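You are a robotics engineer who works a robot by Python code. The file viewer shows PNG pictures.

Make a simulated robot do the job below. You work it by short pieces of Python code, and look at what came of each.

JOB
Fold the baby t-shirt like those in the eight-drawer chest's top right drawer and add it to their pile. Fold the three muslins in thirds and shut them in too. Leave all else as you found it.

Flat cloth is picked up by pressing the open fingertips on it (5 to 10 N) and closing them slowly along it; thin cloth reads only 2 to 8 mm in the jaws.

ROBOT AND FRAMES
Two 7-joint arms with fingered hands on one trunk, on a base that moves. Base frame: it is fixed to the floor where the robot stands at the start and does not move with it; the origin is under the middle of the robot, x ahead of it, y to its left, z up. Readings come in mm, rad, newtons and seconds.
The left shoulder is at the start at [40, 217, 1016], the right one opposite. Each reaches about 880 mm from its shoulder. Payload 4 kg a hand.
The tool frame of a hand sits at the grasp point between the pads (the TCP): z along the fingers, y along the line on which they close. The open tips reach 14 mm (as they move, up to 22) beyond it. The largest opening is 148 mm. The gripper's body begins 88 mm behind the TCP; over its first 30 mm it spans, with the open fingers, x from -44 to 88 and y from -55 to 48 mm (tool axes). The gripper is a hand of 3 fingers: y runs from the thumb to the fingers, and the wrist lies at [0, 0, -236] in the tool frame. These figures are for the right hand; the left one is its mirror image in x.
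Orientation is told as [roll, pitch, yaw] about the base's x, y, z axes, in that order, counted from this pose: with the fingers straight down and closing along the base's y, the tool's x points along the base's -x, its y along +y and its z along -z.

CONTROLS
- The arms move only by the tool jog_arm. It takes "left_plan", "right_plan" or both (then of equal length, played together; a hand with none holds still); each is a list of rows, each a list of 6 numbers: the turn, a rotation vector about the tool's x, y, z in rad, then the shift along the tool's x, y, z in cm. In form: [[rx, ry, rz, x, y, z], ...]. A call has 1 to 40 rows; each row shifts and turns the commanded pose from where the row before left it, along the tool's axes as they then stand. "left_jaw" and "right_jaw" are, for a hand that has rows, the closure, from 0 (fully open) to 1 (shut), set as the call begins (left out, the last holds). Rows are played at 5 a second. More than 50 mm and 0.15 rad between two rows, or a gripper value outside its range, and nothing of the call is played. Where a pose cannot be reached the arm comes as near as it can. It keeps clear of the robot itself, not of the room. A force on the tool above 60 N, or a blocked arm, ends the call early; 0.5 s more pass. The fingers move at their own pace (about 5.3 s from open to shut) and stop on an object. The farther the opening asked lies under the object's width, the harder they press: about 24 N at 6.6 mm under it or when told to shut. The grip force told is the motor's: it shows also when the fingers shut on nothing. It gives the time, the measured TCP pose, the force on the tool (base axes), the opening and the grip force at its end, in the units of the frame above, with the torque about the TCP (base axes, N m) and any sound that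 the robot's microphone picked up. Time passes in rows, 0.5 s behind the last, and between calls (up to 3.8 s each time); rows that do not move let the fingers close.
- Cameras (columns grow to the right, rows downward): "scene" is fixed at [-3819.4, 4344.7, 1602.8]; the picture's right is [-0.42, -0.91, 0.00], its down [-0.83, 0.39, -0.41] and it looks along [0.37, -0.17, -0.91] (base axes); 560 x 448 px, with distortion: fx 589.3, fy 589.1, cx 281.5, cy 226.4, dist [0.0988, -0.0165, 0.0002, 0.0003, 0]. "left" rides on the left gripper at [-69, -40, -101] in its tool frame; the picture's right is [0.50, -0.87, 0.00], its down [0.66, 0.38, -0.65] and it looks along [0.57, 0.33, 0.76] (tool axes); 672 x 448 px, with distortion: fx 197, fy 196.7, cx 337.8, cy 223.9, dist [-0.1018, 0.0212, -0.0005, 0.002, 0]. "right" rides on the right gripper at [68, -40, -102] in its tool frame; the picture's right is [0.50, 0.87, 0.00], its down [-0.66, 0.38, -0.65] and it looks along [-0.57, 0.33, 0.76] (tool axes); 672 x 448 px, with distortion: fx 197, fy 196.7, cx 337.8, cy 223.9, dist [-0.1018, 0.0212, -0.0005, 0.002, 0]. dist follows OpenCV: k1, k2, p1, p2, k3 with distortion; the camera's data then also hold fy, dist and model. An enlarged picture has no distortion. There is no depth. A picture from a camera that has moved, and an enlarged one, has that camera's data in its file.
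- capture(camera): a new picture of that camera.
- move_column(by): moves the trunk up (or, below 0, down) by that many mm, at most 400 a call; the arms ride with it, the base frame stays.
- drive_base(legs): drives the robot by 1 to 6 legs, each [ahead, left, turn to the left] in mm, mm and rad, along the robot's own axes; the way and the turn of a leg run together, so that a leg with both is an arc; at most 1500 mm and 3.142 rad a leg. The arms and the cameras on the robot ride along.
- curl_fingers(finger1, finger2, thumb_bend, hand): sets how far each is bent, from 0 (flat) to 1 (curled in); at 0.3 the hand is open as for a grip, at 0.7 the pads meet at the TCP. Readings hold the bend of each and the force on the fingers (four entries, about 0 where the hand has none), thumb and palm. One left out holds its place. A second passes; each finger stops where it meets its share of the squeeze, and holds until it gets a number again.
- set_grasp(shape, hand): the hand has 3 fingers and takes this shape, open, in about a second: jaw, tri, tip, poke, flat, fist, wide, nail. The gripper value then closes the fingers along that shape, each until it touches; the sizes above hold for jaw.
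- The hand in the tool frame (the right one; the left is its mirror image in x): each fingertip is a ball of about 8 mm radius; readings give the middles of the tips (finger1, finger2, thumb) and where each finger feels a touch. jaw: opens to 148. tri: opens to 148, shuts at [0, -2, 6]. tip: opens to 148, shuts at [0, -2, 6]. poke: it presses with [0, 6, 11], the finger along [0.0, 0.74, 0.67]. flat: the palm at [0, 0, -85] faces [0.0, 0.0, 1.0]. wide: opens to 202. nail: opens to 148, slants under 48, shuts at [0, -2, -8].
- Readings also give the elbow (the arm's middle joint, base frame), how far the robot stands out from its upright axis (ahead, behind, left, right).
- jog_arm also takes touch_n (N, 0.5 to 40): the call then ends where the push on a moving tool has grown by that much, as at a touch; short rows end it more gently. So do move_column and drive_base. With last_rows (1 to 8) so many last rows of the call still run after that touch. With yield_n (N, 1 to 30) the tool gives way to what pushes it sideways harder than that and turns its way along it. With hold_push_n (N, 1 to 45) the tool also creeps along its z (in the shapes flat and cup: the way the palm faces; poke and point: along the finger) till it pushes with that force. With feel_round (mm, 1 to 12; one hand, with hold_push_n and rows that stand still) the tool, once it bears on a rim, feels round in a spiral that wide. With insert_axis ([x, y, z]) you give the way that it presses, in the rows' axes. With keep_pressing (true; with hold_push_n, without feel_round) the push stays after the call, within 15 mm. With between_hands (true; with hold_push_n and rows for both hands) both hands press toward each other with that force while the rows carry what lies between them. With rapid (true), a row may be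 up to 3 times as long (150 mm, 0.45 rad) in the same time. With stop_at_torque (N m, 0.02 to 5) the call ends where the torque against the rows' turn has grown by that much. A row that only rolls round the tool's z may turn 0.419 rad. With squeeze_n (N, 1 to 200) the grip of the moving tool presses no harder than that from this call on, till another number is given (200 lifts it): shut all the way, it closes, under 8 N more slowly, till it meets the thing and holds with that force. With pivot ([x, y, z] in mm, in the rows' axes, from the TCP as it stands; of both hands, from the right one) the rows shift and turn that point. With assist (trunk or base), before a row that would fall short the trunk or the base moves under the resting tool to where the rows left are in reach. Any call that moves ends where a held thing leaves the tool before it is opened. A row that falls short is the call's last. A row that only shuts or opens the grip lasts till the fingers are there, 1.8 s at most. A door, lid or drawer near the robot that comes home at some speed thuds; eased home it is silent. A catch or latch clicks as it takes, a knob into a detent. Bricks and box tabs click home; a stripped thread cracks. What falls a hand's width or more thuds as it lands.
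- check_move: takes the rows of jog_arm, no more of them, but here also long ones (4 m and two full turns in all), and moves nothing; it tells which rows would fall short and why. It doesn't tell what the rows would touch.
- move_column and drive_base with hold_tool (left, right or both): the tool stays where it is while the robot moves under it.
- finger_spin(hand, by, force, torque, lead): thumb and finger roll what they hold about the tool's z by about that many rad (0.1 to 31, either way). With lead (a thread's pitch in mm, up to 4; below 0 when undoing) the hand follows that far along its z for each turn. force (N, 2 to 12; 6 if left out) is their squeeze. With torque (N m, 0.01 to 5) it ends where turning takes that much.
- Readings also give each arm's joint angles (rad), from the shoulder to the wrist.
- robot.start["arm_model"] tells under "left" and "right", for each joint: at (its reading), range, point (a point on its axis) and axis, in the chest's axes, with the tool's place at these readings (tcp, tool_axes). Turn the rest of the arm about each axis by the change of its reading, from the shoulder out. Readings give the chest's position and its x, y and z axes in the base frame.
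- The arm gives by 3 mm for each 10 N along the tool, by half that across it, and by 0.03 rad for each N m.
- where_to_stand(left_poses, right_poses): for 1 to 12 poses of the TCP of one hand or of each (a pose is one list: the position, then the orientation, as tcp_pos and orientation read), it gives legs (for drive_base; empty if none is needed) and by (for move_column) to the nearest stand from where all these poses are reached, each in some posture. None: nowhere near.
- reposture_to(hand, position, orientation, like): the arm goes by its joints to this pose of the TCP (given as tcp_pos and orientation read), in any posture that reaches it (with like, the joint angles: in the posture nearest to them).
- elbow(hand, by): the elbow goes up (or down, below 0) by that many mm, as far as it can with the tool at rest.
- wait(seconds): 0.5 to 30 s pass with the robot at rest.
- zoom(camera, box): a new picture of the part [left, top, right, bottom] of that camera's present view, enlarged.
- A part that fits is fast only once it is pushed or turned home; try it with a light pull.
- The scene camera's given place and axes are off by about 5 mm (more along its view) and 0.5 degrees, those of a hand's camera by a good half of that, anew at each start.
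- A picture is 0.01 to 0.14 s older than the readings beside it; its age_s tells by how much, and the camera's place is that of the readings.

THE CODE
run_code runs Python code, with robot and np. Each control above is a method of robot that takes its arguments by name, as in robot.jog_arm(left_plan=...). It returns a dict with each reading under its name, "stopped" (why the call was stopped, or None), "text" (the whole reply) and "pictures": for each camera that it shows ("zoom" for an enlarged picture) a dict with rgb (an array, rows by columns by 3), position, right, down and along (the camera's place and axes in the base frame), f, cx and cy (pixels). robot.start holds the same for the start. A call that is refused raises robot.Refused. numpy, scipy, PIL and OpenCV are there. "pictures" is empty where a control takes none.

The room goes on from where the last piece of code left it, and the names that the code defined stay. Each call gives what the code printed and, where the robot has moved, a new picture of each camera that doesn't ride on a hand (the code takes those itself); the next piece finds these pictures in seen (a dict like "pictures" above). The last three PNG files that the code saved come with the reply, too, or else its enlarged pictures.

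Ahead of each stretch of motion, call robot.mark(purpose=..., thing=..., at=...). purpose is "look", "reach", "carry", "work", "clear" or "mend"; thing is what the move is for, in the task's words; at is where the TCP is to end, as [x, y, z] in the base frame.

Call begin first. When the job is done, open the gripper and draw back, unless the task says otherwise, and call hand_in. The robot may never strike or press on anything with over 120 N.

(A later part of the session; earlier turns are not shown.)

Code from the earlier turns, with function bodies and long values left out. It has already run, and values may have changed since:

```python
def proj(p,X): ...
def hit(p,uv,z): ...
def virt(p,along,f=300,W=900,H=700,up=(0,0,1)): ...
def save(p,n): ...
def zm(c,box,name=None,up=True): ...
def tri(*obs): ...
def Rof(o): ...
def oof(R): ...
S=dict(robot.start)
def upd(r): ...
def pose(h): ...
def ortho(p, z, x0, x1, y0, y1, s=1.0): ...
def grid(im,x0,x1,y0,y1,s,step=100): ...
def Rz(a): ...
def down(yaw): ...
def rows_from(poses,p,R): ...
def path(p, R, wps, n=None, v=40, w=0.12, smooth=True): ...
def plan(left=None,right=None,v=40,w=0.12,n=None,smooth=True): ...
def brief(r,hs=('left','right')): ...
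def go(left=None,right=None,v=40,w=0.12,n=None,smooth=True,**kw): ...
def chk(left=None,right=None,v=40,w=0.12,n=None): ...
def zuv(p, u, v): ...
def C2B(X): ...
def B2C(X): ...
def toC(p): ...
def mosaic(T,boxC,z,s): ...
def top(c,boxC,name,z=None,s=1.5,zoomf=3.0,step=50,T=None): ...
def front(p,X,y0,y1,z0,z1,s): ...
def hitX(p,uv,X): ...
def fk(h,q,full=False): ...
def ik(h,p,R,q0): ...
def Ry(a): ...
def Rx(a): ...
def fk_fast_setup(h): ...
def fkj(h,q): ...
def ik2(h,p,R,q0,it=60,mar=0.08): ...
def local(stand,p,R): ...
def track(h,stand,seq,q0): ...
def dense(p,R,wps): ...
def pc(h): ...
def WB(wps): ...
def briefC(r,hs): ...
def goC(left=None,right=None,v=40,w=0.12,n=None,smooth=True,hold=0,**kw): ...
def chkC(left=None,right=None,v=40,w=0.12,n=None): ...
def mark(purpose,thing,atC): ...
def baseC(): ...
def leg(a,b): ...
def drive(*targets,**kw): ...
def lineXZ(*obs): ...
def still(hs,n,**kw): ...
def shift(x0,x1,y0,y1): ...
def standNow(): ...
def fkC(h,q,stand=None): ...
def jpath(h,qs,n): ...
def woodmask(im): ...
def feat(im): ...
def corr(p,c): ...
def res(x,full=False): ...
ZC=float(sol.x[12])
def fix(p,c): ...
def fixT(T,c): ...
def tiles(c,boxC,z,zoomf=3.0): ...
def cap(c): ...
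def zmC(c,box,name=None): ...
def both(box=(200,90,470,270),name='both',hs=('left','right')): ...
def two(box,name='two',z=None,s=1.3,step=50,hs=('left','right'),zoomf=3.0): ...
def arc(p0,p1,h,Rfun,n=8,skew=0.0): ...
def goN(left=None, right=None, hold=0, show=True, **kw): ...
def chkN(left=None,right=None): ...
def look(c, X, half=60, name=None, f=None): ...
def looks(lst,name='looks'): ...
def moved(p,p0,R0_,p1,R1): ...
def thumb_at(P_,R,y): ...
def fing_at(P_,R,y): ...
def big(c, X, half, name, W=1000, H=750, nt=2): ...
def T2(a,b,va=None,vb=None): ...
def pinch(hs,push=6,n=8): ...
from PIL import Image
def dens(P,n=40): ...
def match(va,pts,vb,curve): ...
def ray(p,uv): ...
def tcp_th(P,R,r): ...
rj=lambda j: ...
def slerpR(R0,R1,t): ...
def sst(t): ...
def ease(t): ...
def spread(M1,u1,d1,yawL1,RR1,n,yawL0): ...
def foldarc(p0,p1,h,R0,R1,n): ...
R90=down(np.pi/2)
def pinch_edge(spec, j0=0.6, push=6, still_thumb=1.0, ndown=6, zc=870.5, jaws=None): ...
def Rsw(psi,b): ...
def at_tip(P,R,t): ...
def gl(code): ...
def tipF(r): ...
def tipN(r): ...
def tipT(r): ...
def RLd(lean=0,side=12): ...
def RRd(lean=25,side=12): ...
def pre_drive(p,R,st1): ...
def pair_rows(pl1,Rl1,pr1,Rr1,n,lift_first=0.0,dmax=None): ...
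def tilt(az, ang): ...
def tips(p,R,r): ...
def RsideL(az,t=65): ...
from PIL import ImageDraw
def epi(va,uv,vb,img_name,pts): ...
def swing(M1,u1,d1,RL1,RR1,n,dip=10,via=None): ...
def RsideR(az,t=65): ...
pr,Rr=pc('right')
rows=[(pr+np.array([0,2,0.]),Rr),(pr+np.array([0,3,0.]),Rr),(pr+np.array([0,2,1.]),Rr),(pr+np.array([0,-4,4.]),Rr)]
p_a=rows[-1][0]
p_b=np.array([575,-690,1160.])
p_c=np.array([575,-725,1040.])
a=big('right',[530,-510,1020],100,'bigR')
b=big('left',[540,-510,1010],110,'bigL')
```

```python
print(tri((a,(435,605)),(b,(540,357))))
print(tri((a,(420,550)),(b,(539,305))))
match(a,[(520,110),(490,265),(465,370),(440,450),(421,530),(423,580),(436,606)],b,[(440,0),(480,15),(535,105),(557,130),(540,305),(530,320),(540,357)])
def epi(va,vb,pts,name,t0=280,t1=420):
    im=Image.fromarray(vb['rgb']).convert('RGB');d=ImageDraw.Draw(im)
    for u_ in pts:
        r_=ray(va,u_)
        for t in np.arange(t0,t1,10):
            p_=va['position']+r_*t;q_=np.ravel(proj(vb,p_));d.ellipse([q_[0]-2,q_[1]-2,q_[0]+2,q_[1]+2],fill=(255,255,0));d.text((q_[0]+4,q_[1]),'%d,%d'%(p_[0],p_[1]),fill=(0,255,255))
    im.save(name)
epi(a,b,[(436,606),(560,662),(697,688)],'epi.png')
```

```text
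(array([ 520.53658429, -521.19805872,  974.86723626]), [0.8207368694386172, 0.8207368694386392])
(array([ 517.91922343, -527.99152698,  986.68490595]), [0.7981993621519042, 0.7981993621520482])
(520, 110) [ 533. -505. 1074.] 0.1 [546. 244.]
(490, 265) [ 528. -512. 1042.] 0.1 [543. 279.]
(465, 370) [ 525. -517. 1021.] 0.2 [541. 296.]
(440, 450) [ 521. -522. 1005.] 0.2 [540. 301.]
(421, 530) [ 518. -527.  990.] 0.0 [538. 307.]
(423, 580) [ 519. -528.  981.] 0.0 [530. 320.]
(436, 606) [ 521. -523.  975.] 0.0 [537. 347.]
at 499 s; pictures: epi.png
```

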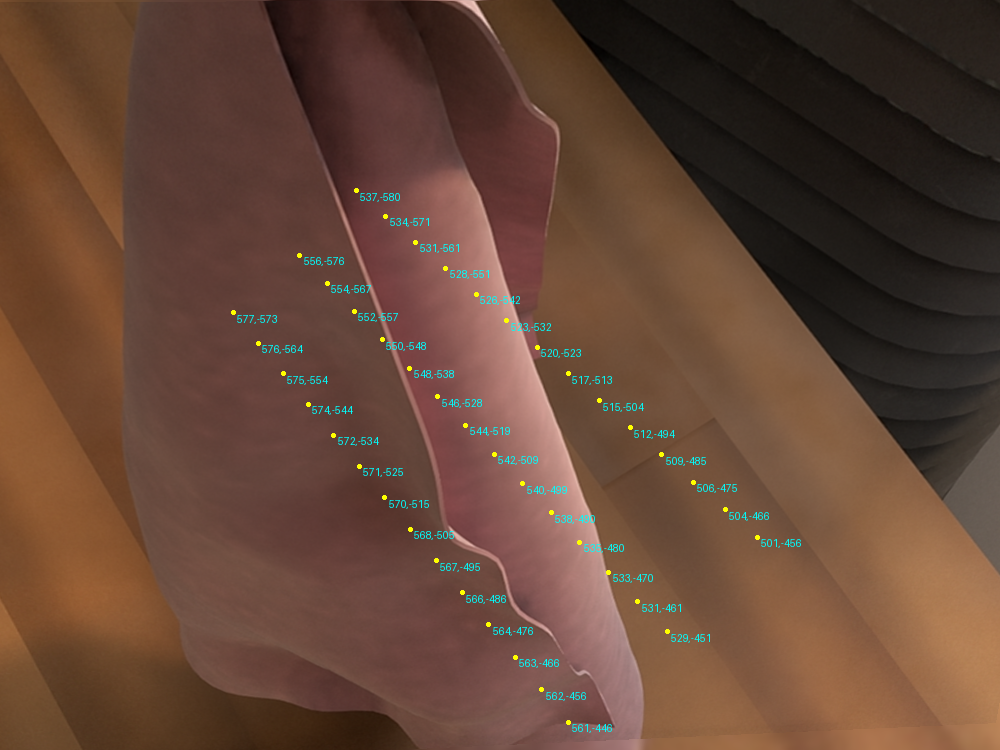

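```python
pl,Rl=pc('left');al=pl+Rl[:,2]*6
RL1=Rz(np.radians(65))@Rl
Rg=RsideR(74,70)
G=np.array([606,-532.6,990.])-Rg[:,2]*6
pre=G-Rg[:,2]*80
WL=[(al-RL1[:,2]*6,RL1)];WR=[(pre,Rg)]
if chkN(left=WL+WL,right=WR+[(G,Rg)]):
    mark('reach','pink muslin',G)
    r=goC(left=WL,right=WR,w=0.09,right_jaw=0.74)
```

```text
every row is in reach
t 502.7   baseC [ 141. -702.] 0.327 cz 1148.8
  left [ 574.1 -474.1 1259. ] [-0.003  0.14   2.698] F [ 0.3 -0.1 -0.1] gap 0.0 grip 24.1 ff [0.0, 0.0, 0.1, 0.0, 0.0, 0.1] q [ 2.17  0.34 -1.39  1.31 -2.1   2.48  0.96] el [ 355. -304. 1354.]
  right [ 583.  -609.3 1020. ] [ 0.005 -1.227  1.292] F [0.2 0.2 0.3] gap 39.4 grip 0.1 ff [0.0, 0.1, 0.0, 0.0, 0.0, 0.0] q [ 1.18  0.98 -1.3   2.47 -2.72  0.77  2.19] el [  544. -1100.  1071.]
at 503 s; pictures: scene
```

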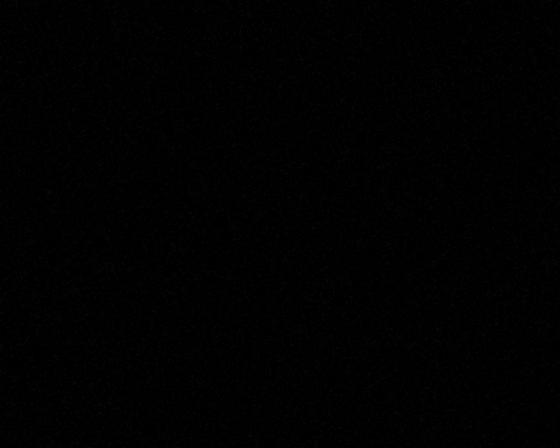

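```python
a=big('right',[600,-540,995],60,'bigR')
b=big('left',[600,-530,1000],80,'bigL')
print(a['position'],b['position'])
```

```text
[ 588.14853325 -733.64169819  987.7973048 ] [ 515.96875858 -401.29282256 1350.12006184]
at 503 s; pictures: bigR.png, bigL.png
```

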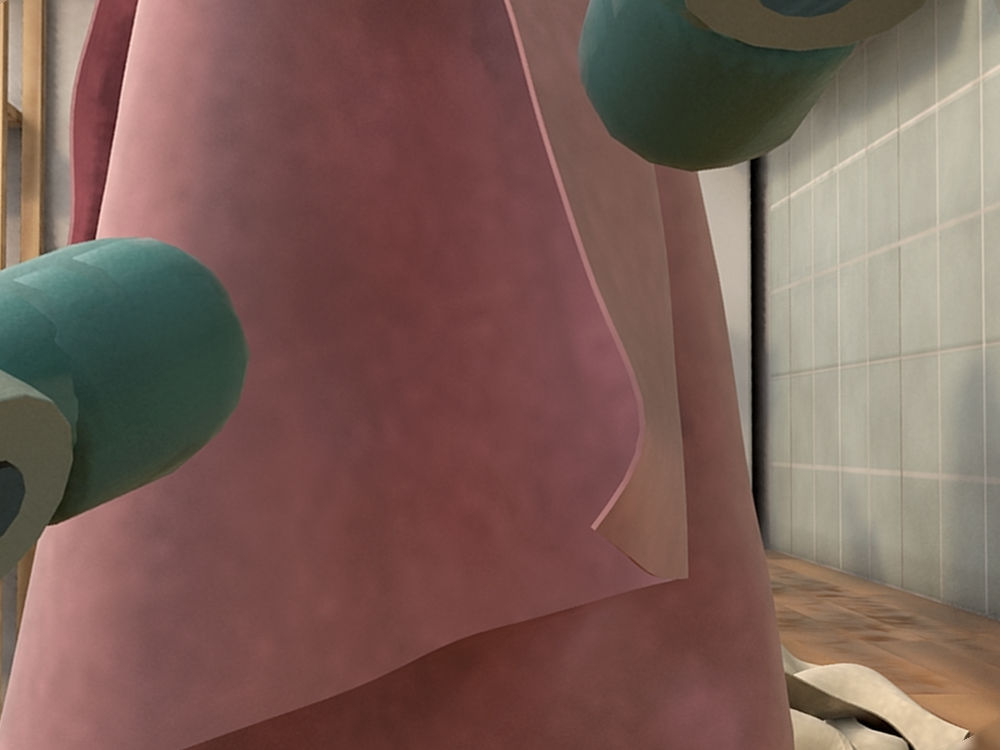

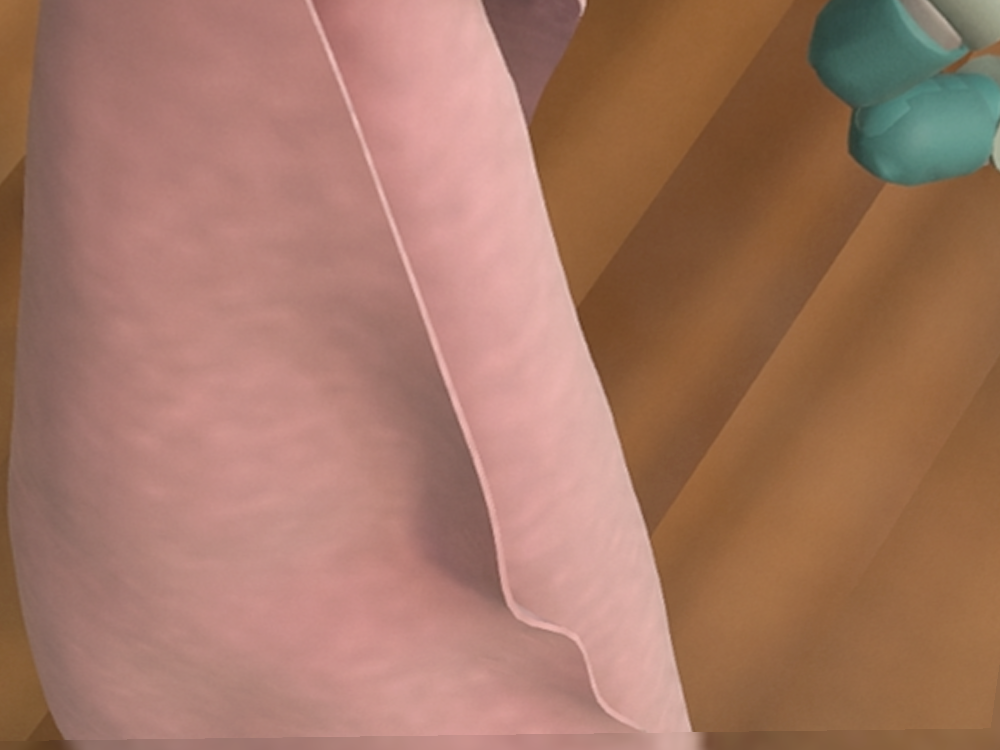

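```python
pl,Rl=pc('left');al=pl+Rl[:,2]*6;print(al)
for u_ in [(595,527),(642,430),(560,180),(688,577),(655,575)]:
    d=ray(a,u_);print(u_,[(np.round(a['position']+d*t),round(np.linalg.norm((a['position']+d*t-al)[:2]))) for t in (185,195,205,215,240)])
b=big('left',[595,-535,1060],110,'bigL')
epi(a,b,[(595,527),(642,430),(560,180),(510,5)],'epi.png',170,250)
```

```text
[ 574.90291178 -474.45672704 1253.05873076]
(595, 527) [(array([ 610., -550.,  977.]), 84), (array([ 611., -540.,  977.]), 75), (array([ 613., -530.,  976.]), 67), (array([ 614., -521.,  976.]), 60), (array([ 617., -496.,  974.]), 47)]
(642, 430) [(array([ 616., -551.,  988.]), 86), (array([ 617., -541.,  988.]), 79), (array([ 619., -531.,  988.]), 71), (array([ 620., -521.,  988.]), 65), (array([ 624., -496.,  989.]), 53)]
(560, 180) [(array([ 606., -552., 1017.]), 83), (array([ 607., -542., 1018.]), 75), (array([ 608., -532., 1020.]), 67), (array([ 609., -522., 1021.]), 59), (array([ 611., -498., 1025.]), 43)]
(688, 577) [(array([ 620., -552.,  972.]), 90), (array([ 622., -542.,  971.]), 83), (array([ 624., -533.,  970.]), 76), (array([ 626., -523.,  969.]), 70), (array([ 630., -498.,  967.]), 60)]
(655, 575) [(array([ 617., -552.,  972.]), 88), (array([ 618., -542.,  971.]), 80), (array([ 620., -532.,  970.]), 73), (array([ 621., -522.,  969.]), 67), (array([ 625., -497.,  967.]), 55)]
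at 503 s; pictures: bigL.png, epi.png
```

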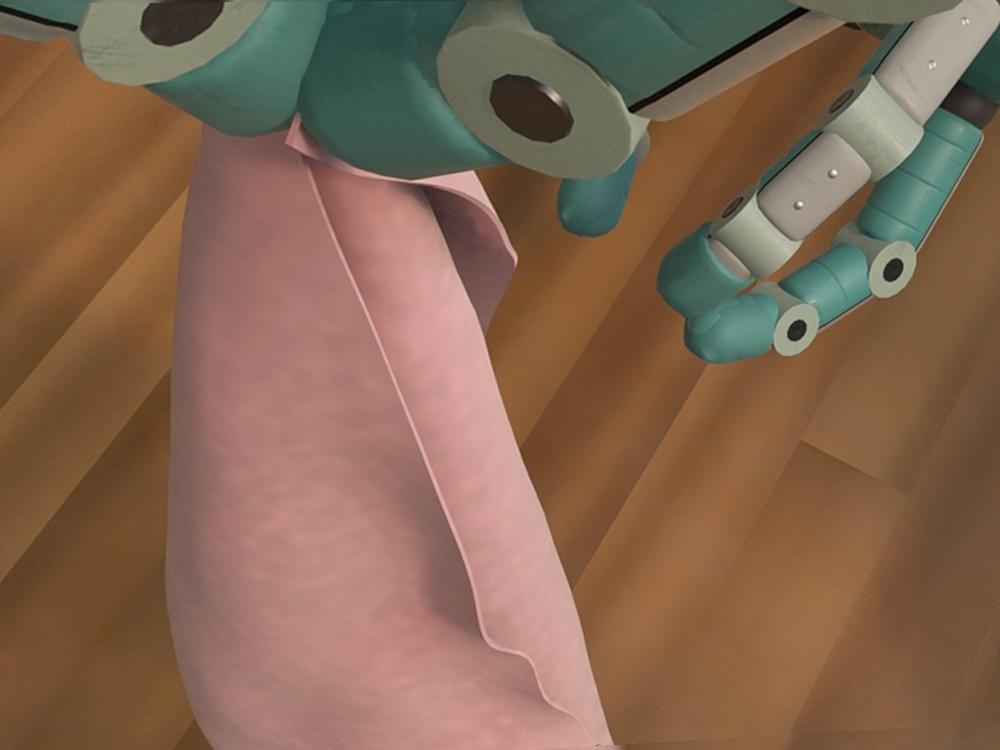

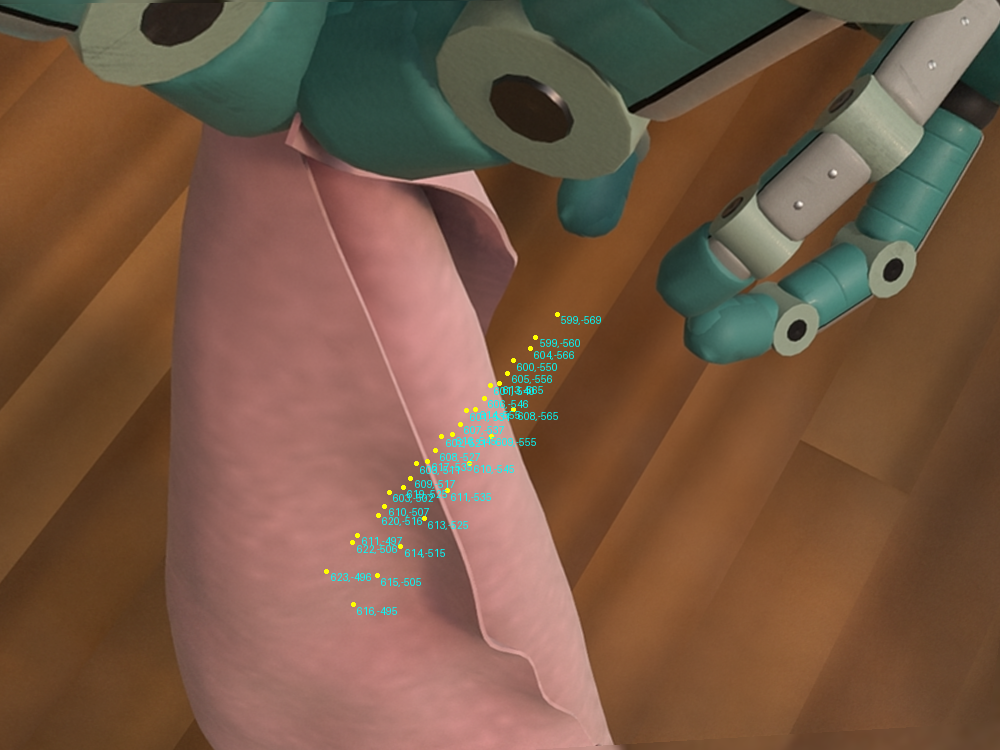

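```python
Rg=RsideR(78,70)
G=np.array([621,-521,990.])-Rg[:,2]*6
r=goC(right=[(G-Rg[:,2]*48+Rg[:,1]*3,Rg)],v=14)
a2=big('right',[615,-540,990],45,'bigR')
print(a2['position'])
```

```text
t 504.7   baseC [ 141. -702.] 0.327 cz 1148.7
  right [ 607.  -570.2 1008.2] [ 0.007 -1.217  1.351] F [ 0.8  0.4 -0.5] gap 39.4 grip 0.1 ff [0.0, 0.1, 0.1, 0.1, 0.1, 0.1] q [ 1.25  0.88 -1.38  2.29 -2.6   0.65  2.11] el [  566. -1066.  1074.]
[ 620.30648014 -694.2584604   977.29302219]
at 505 s; pictures: scene, bigR.png
```

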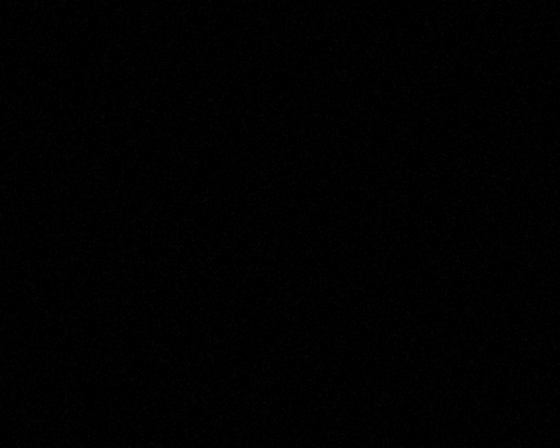

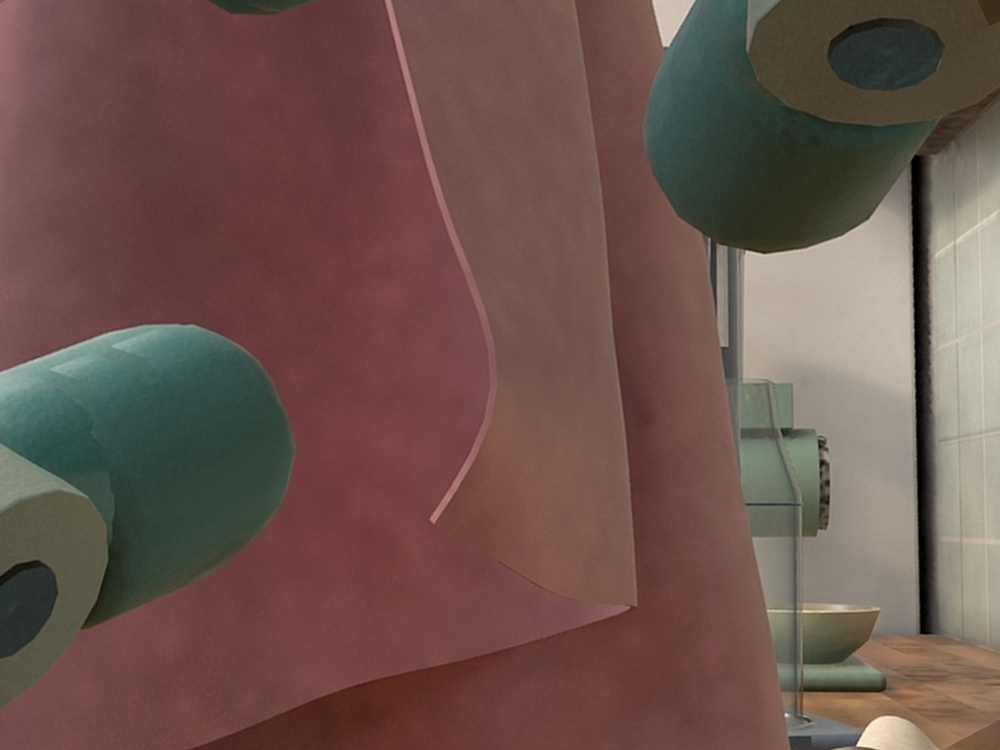

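```python
T_=tri((a,(595,527)),(a2,(432,521)));print(T_)
E_=tri((a,(642,425)),(a2,(493,375)));print(E_)
F_=tri((a,(688,577)),(a2,(636,606)));print(F_)
d=(F_[0]-E_[0]);d[2]=0;d/=np.linalg.norm(d)
Gc=E_[0]+d*18;Gc[2]=T_[0][2]+12.5;print(Gc)
if np.linalg.norm(Gc-[621,-521,990])<10:
    G=Gc-Rg[:,2]*6
    r=goC(right=[(G+Rg[:,1]*3,Rg)],v=12)
    pr,Rr=pc('right')
    r=goN(right=[(pr+(G-pr)*min(1,(i+1)/5),Rg) for i in range(8)],right_jaw=1.0)
    _=both(hs=('right',),name='bothR')
```

```text
(array([ 609.88505714, -552.18260771,  977.20085572]), [0.27408738703135016, 0.274087387031272])
(array([ 614.94996273, -554.50113148,  988.86293552]), [0.06002312567088999, 0.060023125670740925])
(array([ 628.55419665, -506.82643913,  967.75018514]), [0.06312310218181492, 0.06312310218179357])
[ 619.88920063 -537.19206077  989.70085572]
at 505 s; pictures: none, as the robot has not moved
```

```python
Gc=np.array([620.5,-532.5,990.]);G=Gc-Rg[:,2]*6
r=goC(right=[(G+Rg[:,1]*3,Rg)],v=12)
pr,Rr=pc('right')
r=goN(right=[(pr+(G-pr)*min(1,(i+1)/5),Rg) for i in range(8)],right_jaw=1.0)
_=both(hs=('right',),name='bothR')
```

```text
t 506.3   baseC [ 141. -702.] 0.327 cz 1148.7
  right [ 616.6 -537.4  991.8] [-0.003 -1.223  1.361] F [ 0.9 -0.7 -0.6] gap 39.4 grip 0.1 ff [0.0, 0.0, 0.1, 0.1, 0.0, 0.1] q [ 1.2   0.78 -1.37  2.2  -2.65  0.66  2.1 ] el [  576. -1033.  1054.]
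t 508.5   baseC [ 141. -702.] 0.327 cz 1148.7
  right [ 619.  -537.6  992.1] [ 0.    -1.223  1.367] F [ 0.1  0.3 -0.2] gap 0.0 grip 20.6 ff [0.1, 0.0, 0.0, 0.0, 0.0, 0.1] q [ 1.21  0.78 -1.38  2.19 -2.62  0.64  2.08] el [  577. -1035.  1057.]
  >> left_mean force: [0.33, -0.03, -0.17]
  >> right_mean force: [0.13, 0.35, -0.33]
at 509 s; pictures: scene, bothR.png
```

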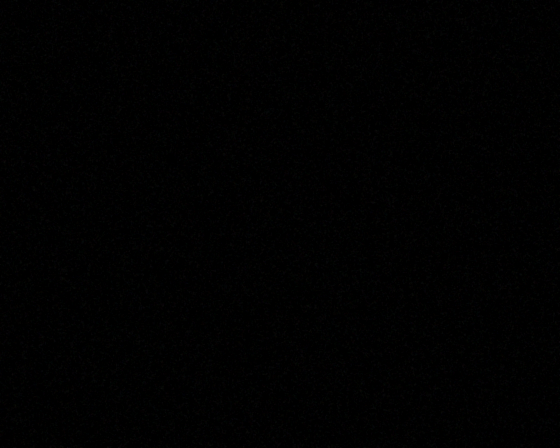

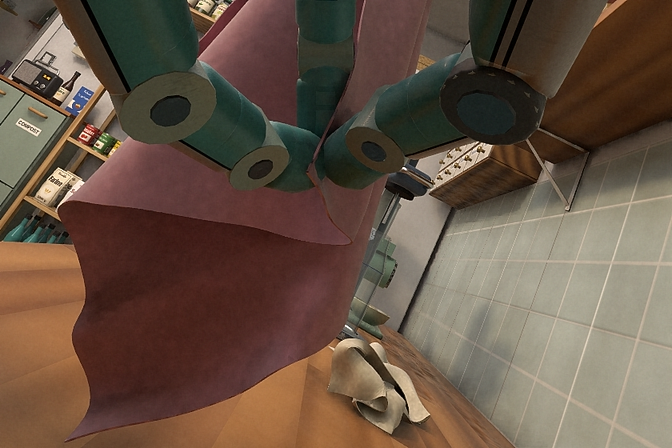

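```python
L,Rr_=swing([470,-560,1160],[0,1,0],266,R90,R90,20,dip=12)
if chkN(left=L,right=Rr_):
    mark('work','pink muslin',Rr_[-1][0])
    r=goN(left=L,right=Rr_)
```

```text
d0 273.1
every row is in reach
t 515.5   baseC [ 141. -702.] 0.327 cz 1149.8
  left [ 468.9 -428.2 1166.1] [-0.     0.009  1.573] F [-0.1 -8.2  0.9] gap 0.0 grip 23.6 ff [0.0, 0.0, 0.0, 0.1, 0.0, 0.0] q [ 2.1   0.63 -1.44  1.86 -1.88  2.33  0.15] el [ 303. -220. 1312.]
  right [ 468.9 -689.7 1167. ] [-0.002  0.007  1.569] F [ 1.   8.  -0.2] gap 0.0 grip 24.1 ff [0.1, 0.0, 0.0, 0.1, 0.0, 0.0] q [ 2.34  0.51 -1.59  2.06 -1.43  1.92  1.25] el [ 526. -962. 1383.]
at 516 s; pictures: scene
```

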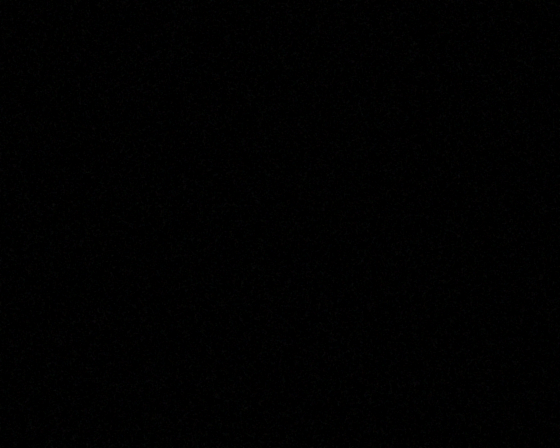

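```python
vr=cap('right');vl=cap('left')
Image.fromarray(np.hstack([vl['rgb'],vr['rgb']])).save('raw.png')
a=big('left',[470,-560,960],190,'bigL')
b=big('right',[470,-560,960],190,'bigR')
```

```text
at 517 s; pictures: raw.png, bigL.png, bigR.png
```

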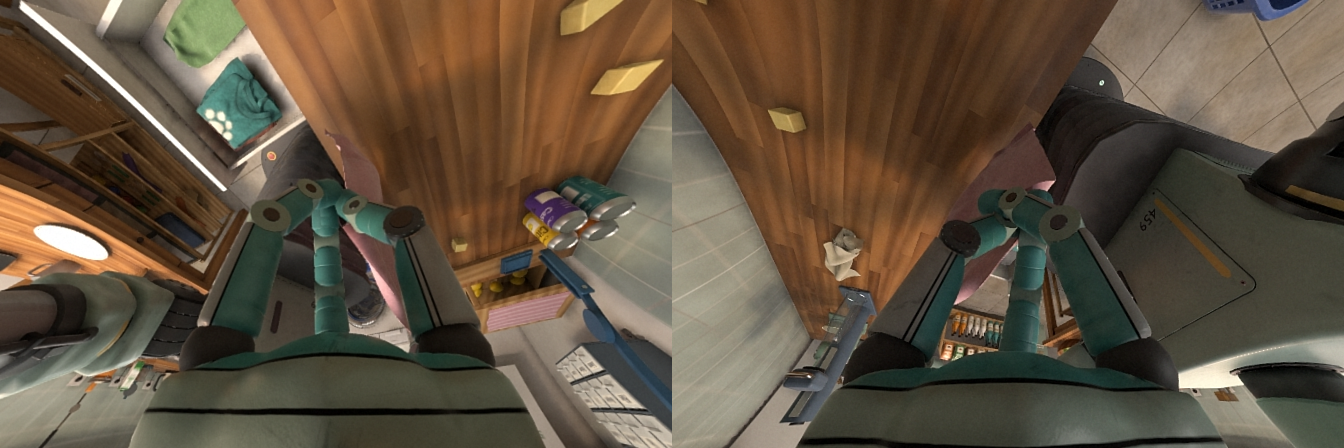

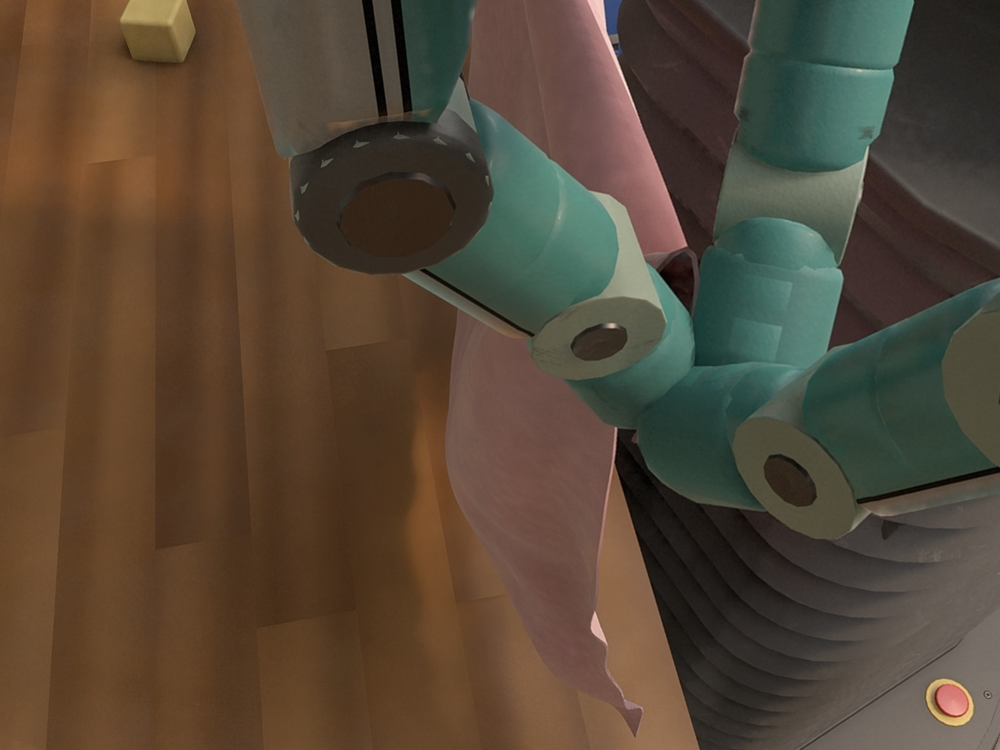

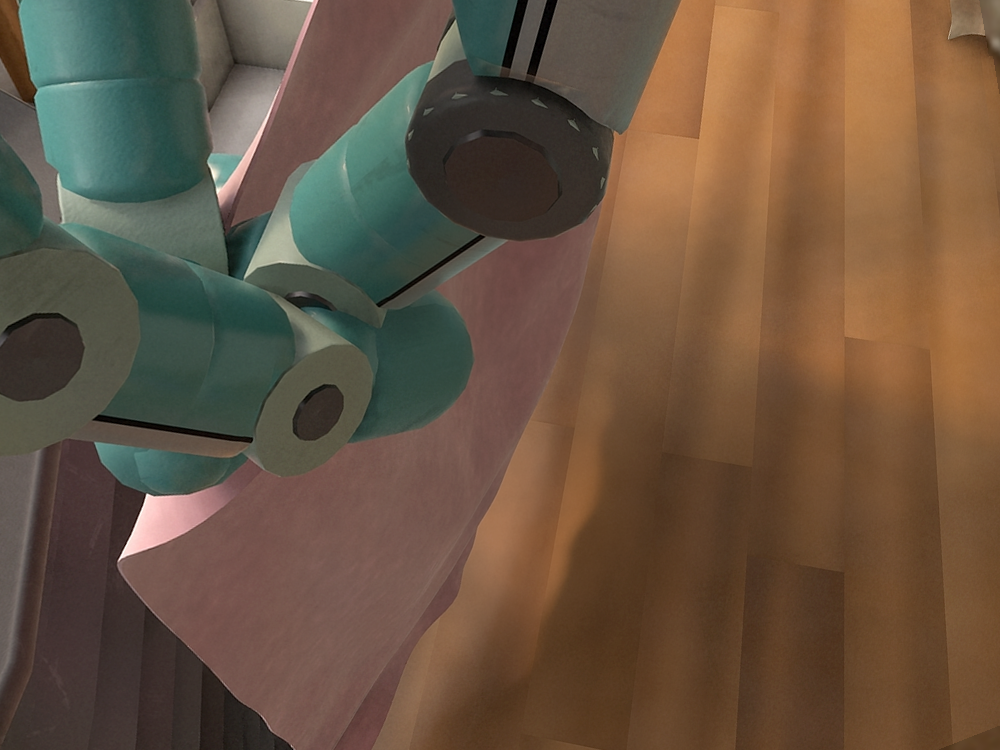

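```python
print(S['left_fingertips'],S['right_fingertips'],S['left_bend'],S['right_bend'])
_=both(box=(220,100,450,254))
```

```text
[[-10.0, -1.8, 7.2], [-4.8, 6.1, 1.6], [-0.3, -5.0, 7.2]] [[0.9, -13.4, 0.6], [20.8, 7.2, -6.0], [0.5, 10.7, 0.1]] [0.69, 0.74, 0.7] [0.76, 0.8, 0.89]
at 517 s; pictures: both.png
```

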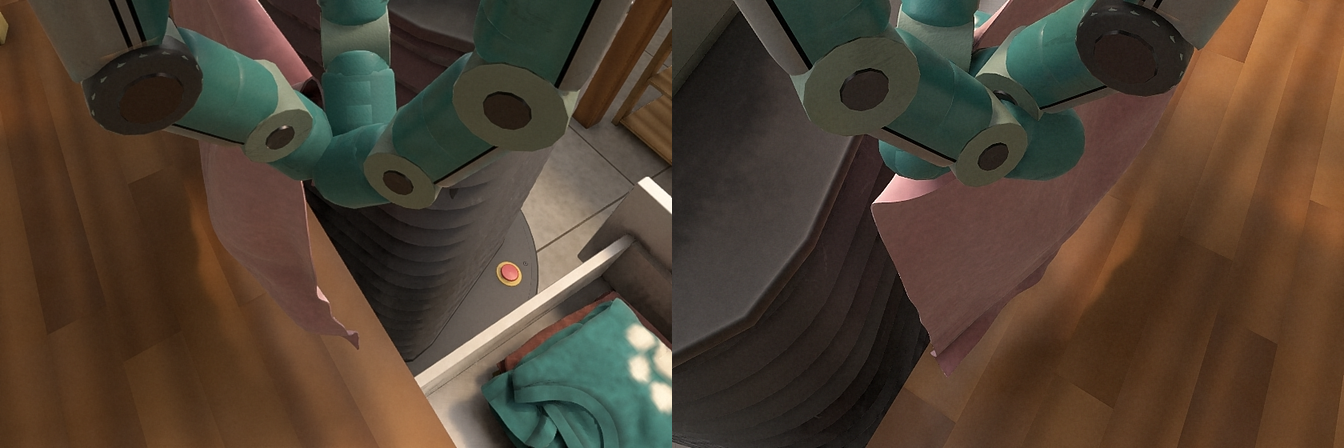

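```python
YL,YR=-432.5,-684.5
zz=lambda h:ZC+h+6
pts=[(472,zz(284)),(520,zz(256)),(585,zz(212)),(645,zz(193))]
WL=[([x,YL,z],R90) for x,z in pts];WR=[([x,YR,z],R90) for x,z in pts]
if chkN(left=WL,right=WR):
    r=goC(left=WL,right=WR,v=18)
    print(S['left_fingertips'],S['right_fingertips'])
    _=two((430,700,-740,-380),s=1.65,z=856)
```

```text
every row is in reach
t 520.5   baseC [ 141. -702.] 0.327 cz 1150.0
  left [ 646.2 -430.7 1052.9] [ 0.004 -0.002  1.573] F [-0.3 -2.4 -0.3] gap 0.0 grip 23.5 ff [0.0, 0.0, 0.0, 0.0, 0.0, 0.0] q [ 1.85  0.33 -1.6   1.3  -2.05  2.1  -0.07] el [ 405. -290. 1249.]
  right [ 645.7 -686.5 1052.5] [ 0.002 -0.004  1.569] F [-1.   2.4 -0.8] gap 0.0 grip 23.9 ff [0.1, 0.0, 0.0, 0.0, 0.0, 0.1] q [ 2.09  0.55 -1.88  1.75 -1.7   1.77  0.89] el [ 576. -960. 1305.]
[[-10.0, -1.8, 7.2], [-4.8, 6.1, 1.6], [-0.3, -5.0, 7.2]] [[0.9, -13.4, 0.6], [20.8, 7.2, -6.0], [0.5, 10.7, 0.1]]
at 521 s; pictures: scene, two.png
```

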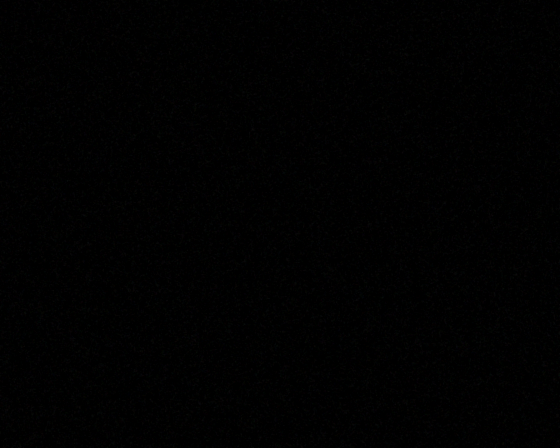

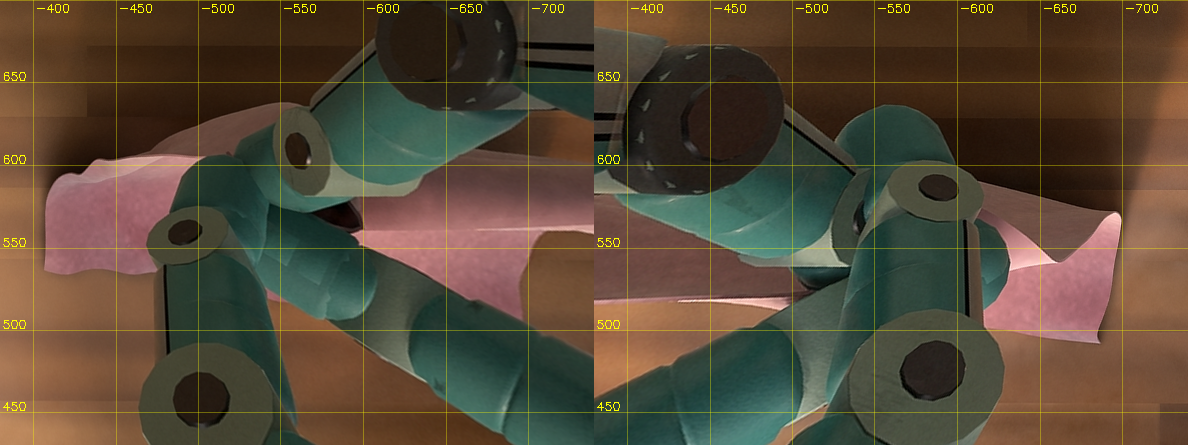

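```python
a=big('left',[590,-450,900],110,'bigL')
b=big('right',[570,-670,900],110,'bigR')
print(a['position'],b['position'])
vr=cap('right');vl=cap('left')
Image.fromarray(np.hstack([vl['rgb'],vr['rgb']])).save('raw.png')
```

```text
[ 687.23969743 -361.24827566 1155.15983271] [ 684.80579855 -756.10041646 1152.01127137]
at 521 s; pictures: bigL.png, bigR.png, raw.png
```

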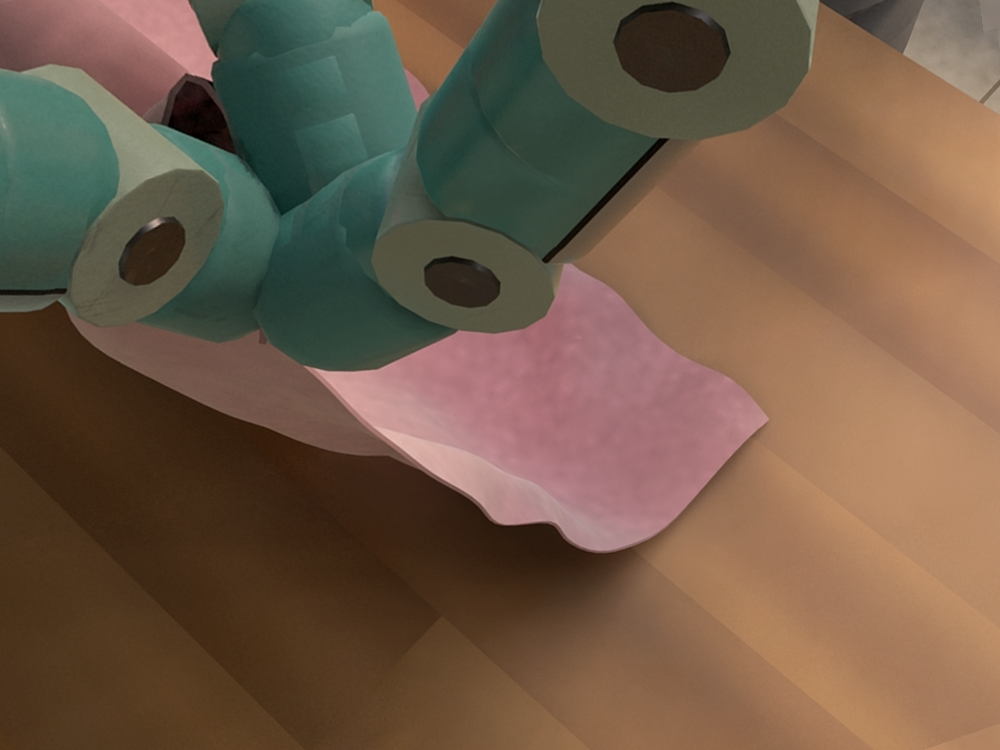

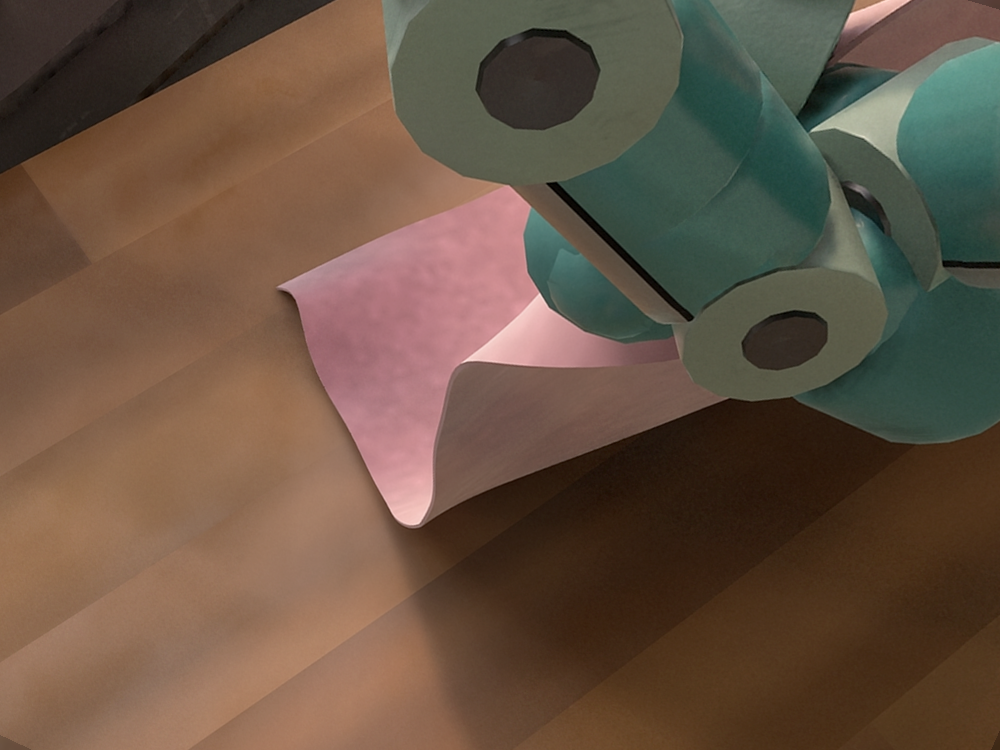

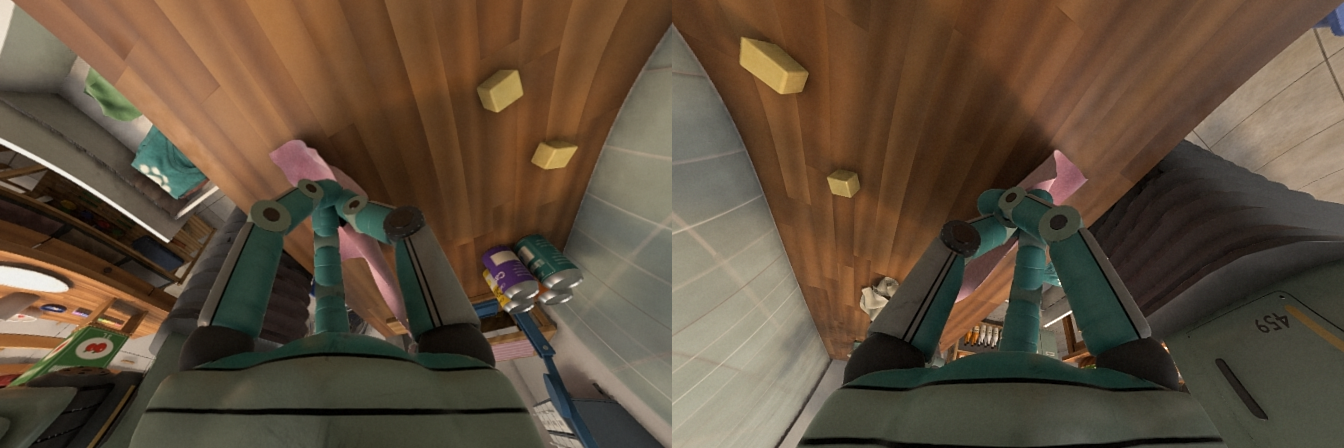

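```python
def hitY(v_,uv,Y):
    d=ray(v_,uv);return v_['position']+d*(Y-v_['position'][1])/d[1]
for Y in (-407,-412,-420):
    print(Y,[np.round(hitY(a,u_,Y))[[0,2]] for u_ in [(768,420),(665,530),(600,552),(560,528),(500,523),(470,495),(380,430),(305,368)]])
for Y in (-690,-697,-705):
    print(Y,[np.round(hitY(b,u_,Y))[[0,2]] for u_ in [(278,290),(300,315),(340,420),(400,522),(430,500),(437,430),(460,365),(560,366),(675,365)]])
```

```text
-407 [array([535., 853.]), array([578., 857.]), array([607., 901.]), array([622., 945.]), array([637., 977.]), array([643., 998.]), array([ 655., 1037.]), array([ 661., 1059.])]
-412 [array([519., 820.]), array([566., 824.]), array([598., 873.]), array([615., 922.]), array([632., 957.]), array([638., 981.]), array([ 651., 1024.]), array([ 658., 1049.])]
-420 [array([492., 767.]), array([547., 772.]), array([584., 829.]), array([603., 885.]), array([623., 926.]), array([630., 953.]), array([ 646., 1004.]), array([ 654., 1032.])]
-690 [array([502., 869.]), array([513., 871.]), array([523., 830.]), array([550., 809.]), array([568., 857.]), array([574., 904.]), array([585., 945.]), array([612., 982.]), array([ 633., 1012.])]
-697 [array([521., 899.]), array([531., 901.]), array([540., 864.]), array([564., 845.]), array([580., 888.]), array([586., 930.]), array([595., 967.]), array([ 619., 1000.]), array([ 638., 1026.])]
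-705 [array([543., 934.]), array([552., 935.]), array([560., 903.]), array([580., 887.]), array([595., 924.]), array([599., 960.]), array([607., 992.]), array([ 628., 1021.]), array([ 644., 1043.])]
at 521 s; pictures: none, as the robot has not moved
```

```python
a=big('left',[555,-425,858],45,'bigL')
b=big('right',[510,-675,858],45,'bigR')
_=both(box=(270,130,400,217))
```

```text
at 521 s; pictures: bigL.png, bigR.png, both.png
```

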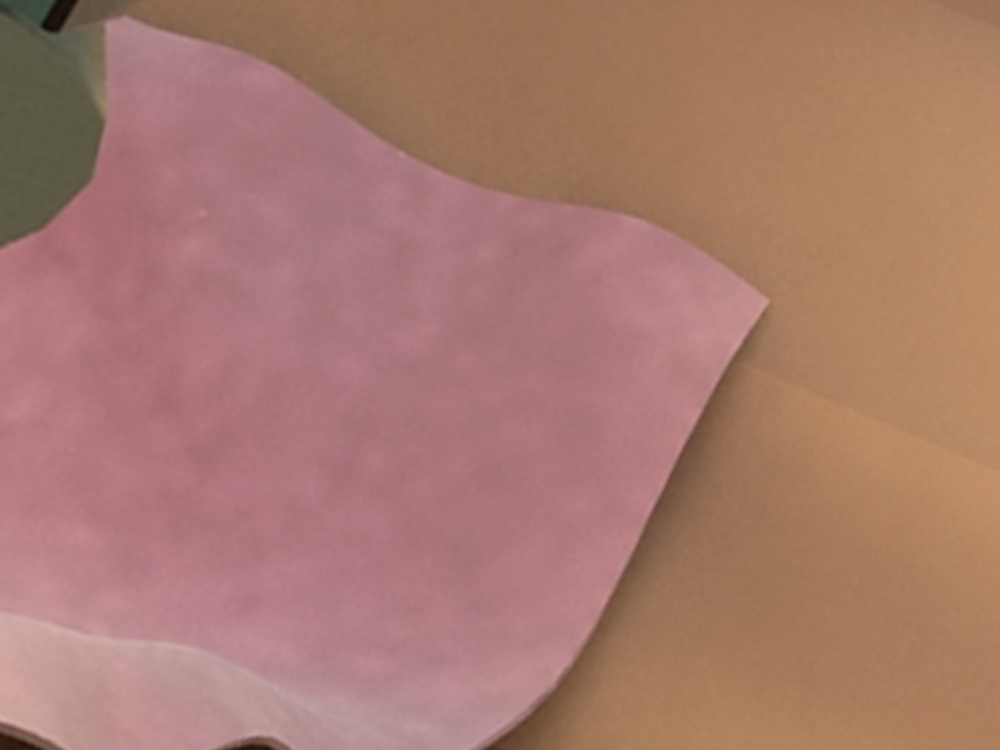

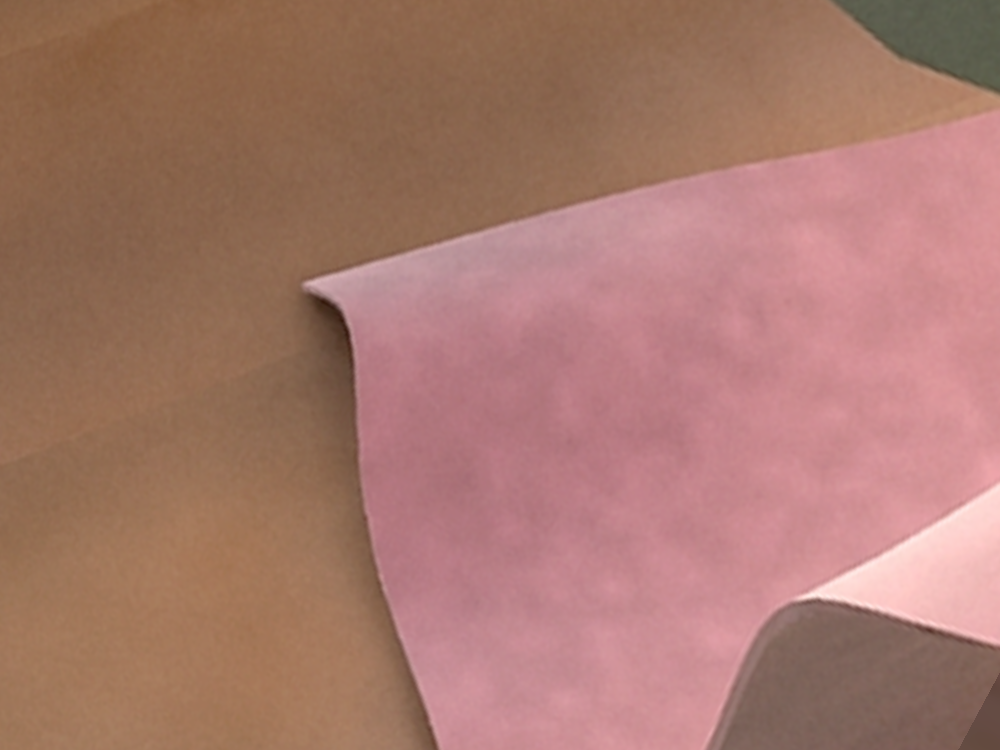

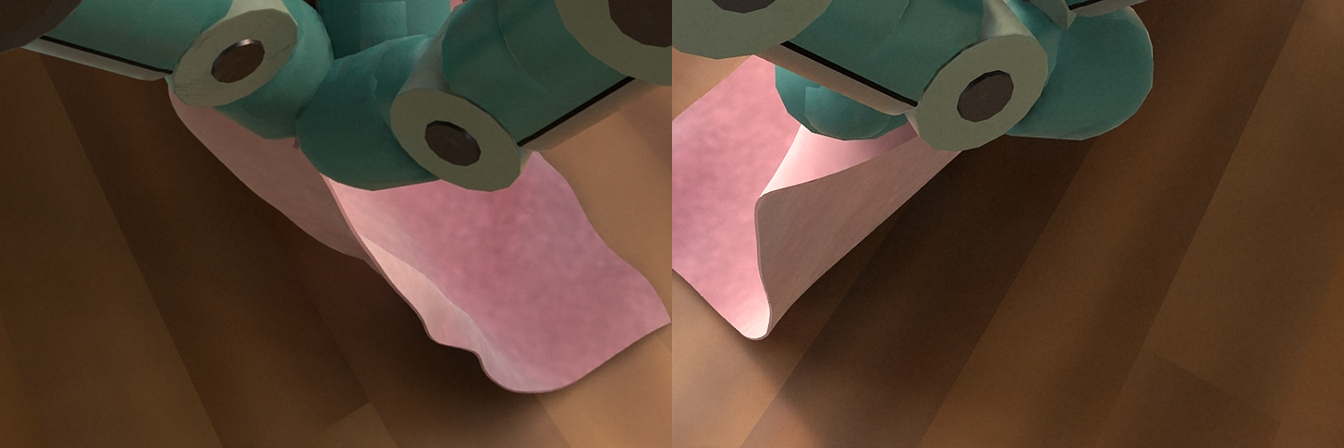

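```python
R81=down(np.radians(82))
WL=[([629,-434,zz(181)],R81)];WR=[([590,-682,zz(194)],R81)]
r=goC(left=WL,right=WR,v=10)
_=two((430,700,-740,-380),s=1.65,z=856)
a=big('left',[600,-440,900],100,'bigL')
b=big('right',[560,-680,900],100,'bigR')
```

```text
t 522.7   baseC [ 141. -702.] 0.327 cz 1150.0
  left [ 629.  -433.1 1041.2] [-0.002 -0.002  1.428] F [ 0.1 -1.1  0.1] gap 0.0 grip 24.3 ff [0.0, 0.0, 0.0, 0.0, 0.0, 0.1] q [ 1.84  0.38 -1.6   1.42 -2.04  2.07 -0.12] el [ 396. -276. 1243.]
  right [ 590.1 -681.7 1054.2] [-0.002 -0.003  1.435] F [-0.6  0.1  0.5] gap 0.0 grip 24.6 ff [0.1, 0.1, 0.0, 0.0, 0.0, 0.0] q [ 2.1   0.56 -1.81  1.94 -1.69  1.76  1.23] el [ 573. -963. 1309.]
at 523 s; pictures: scene, two.png, bigL.png, bigR.png
```

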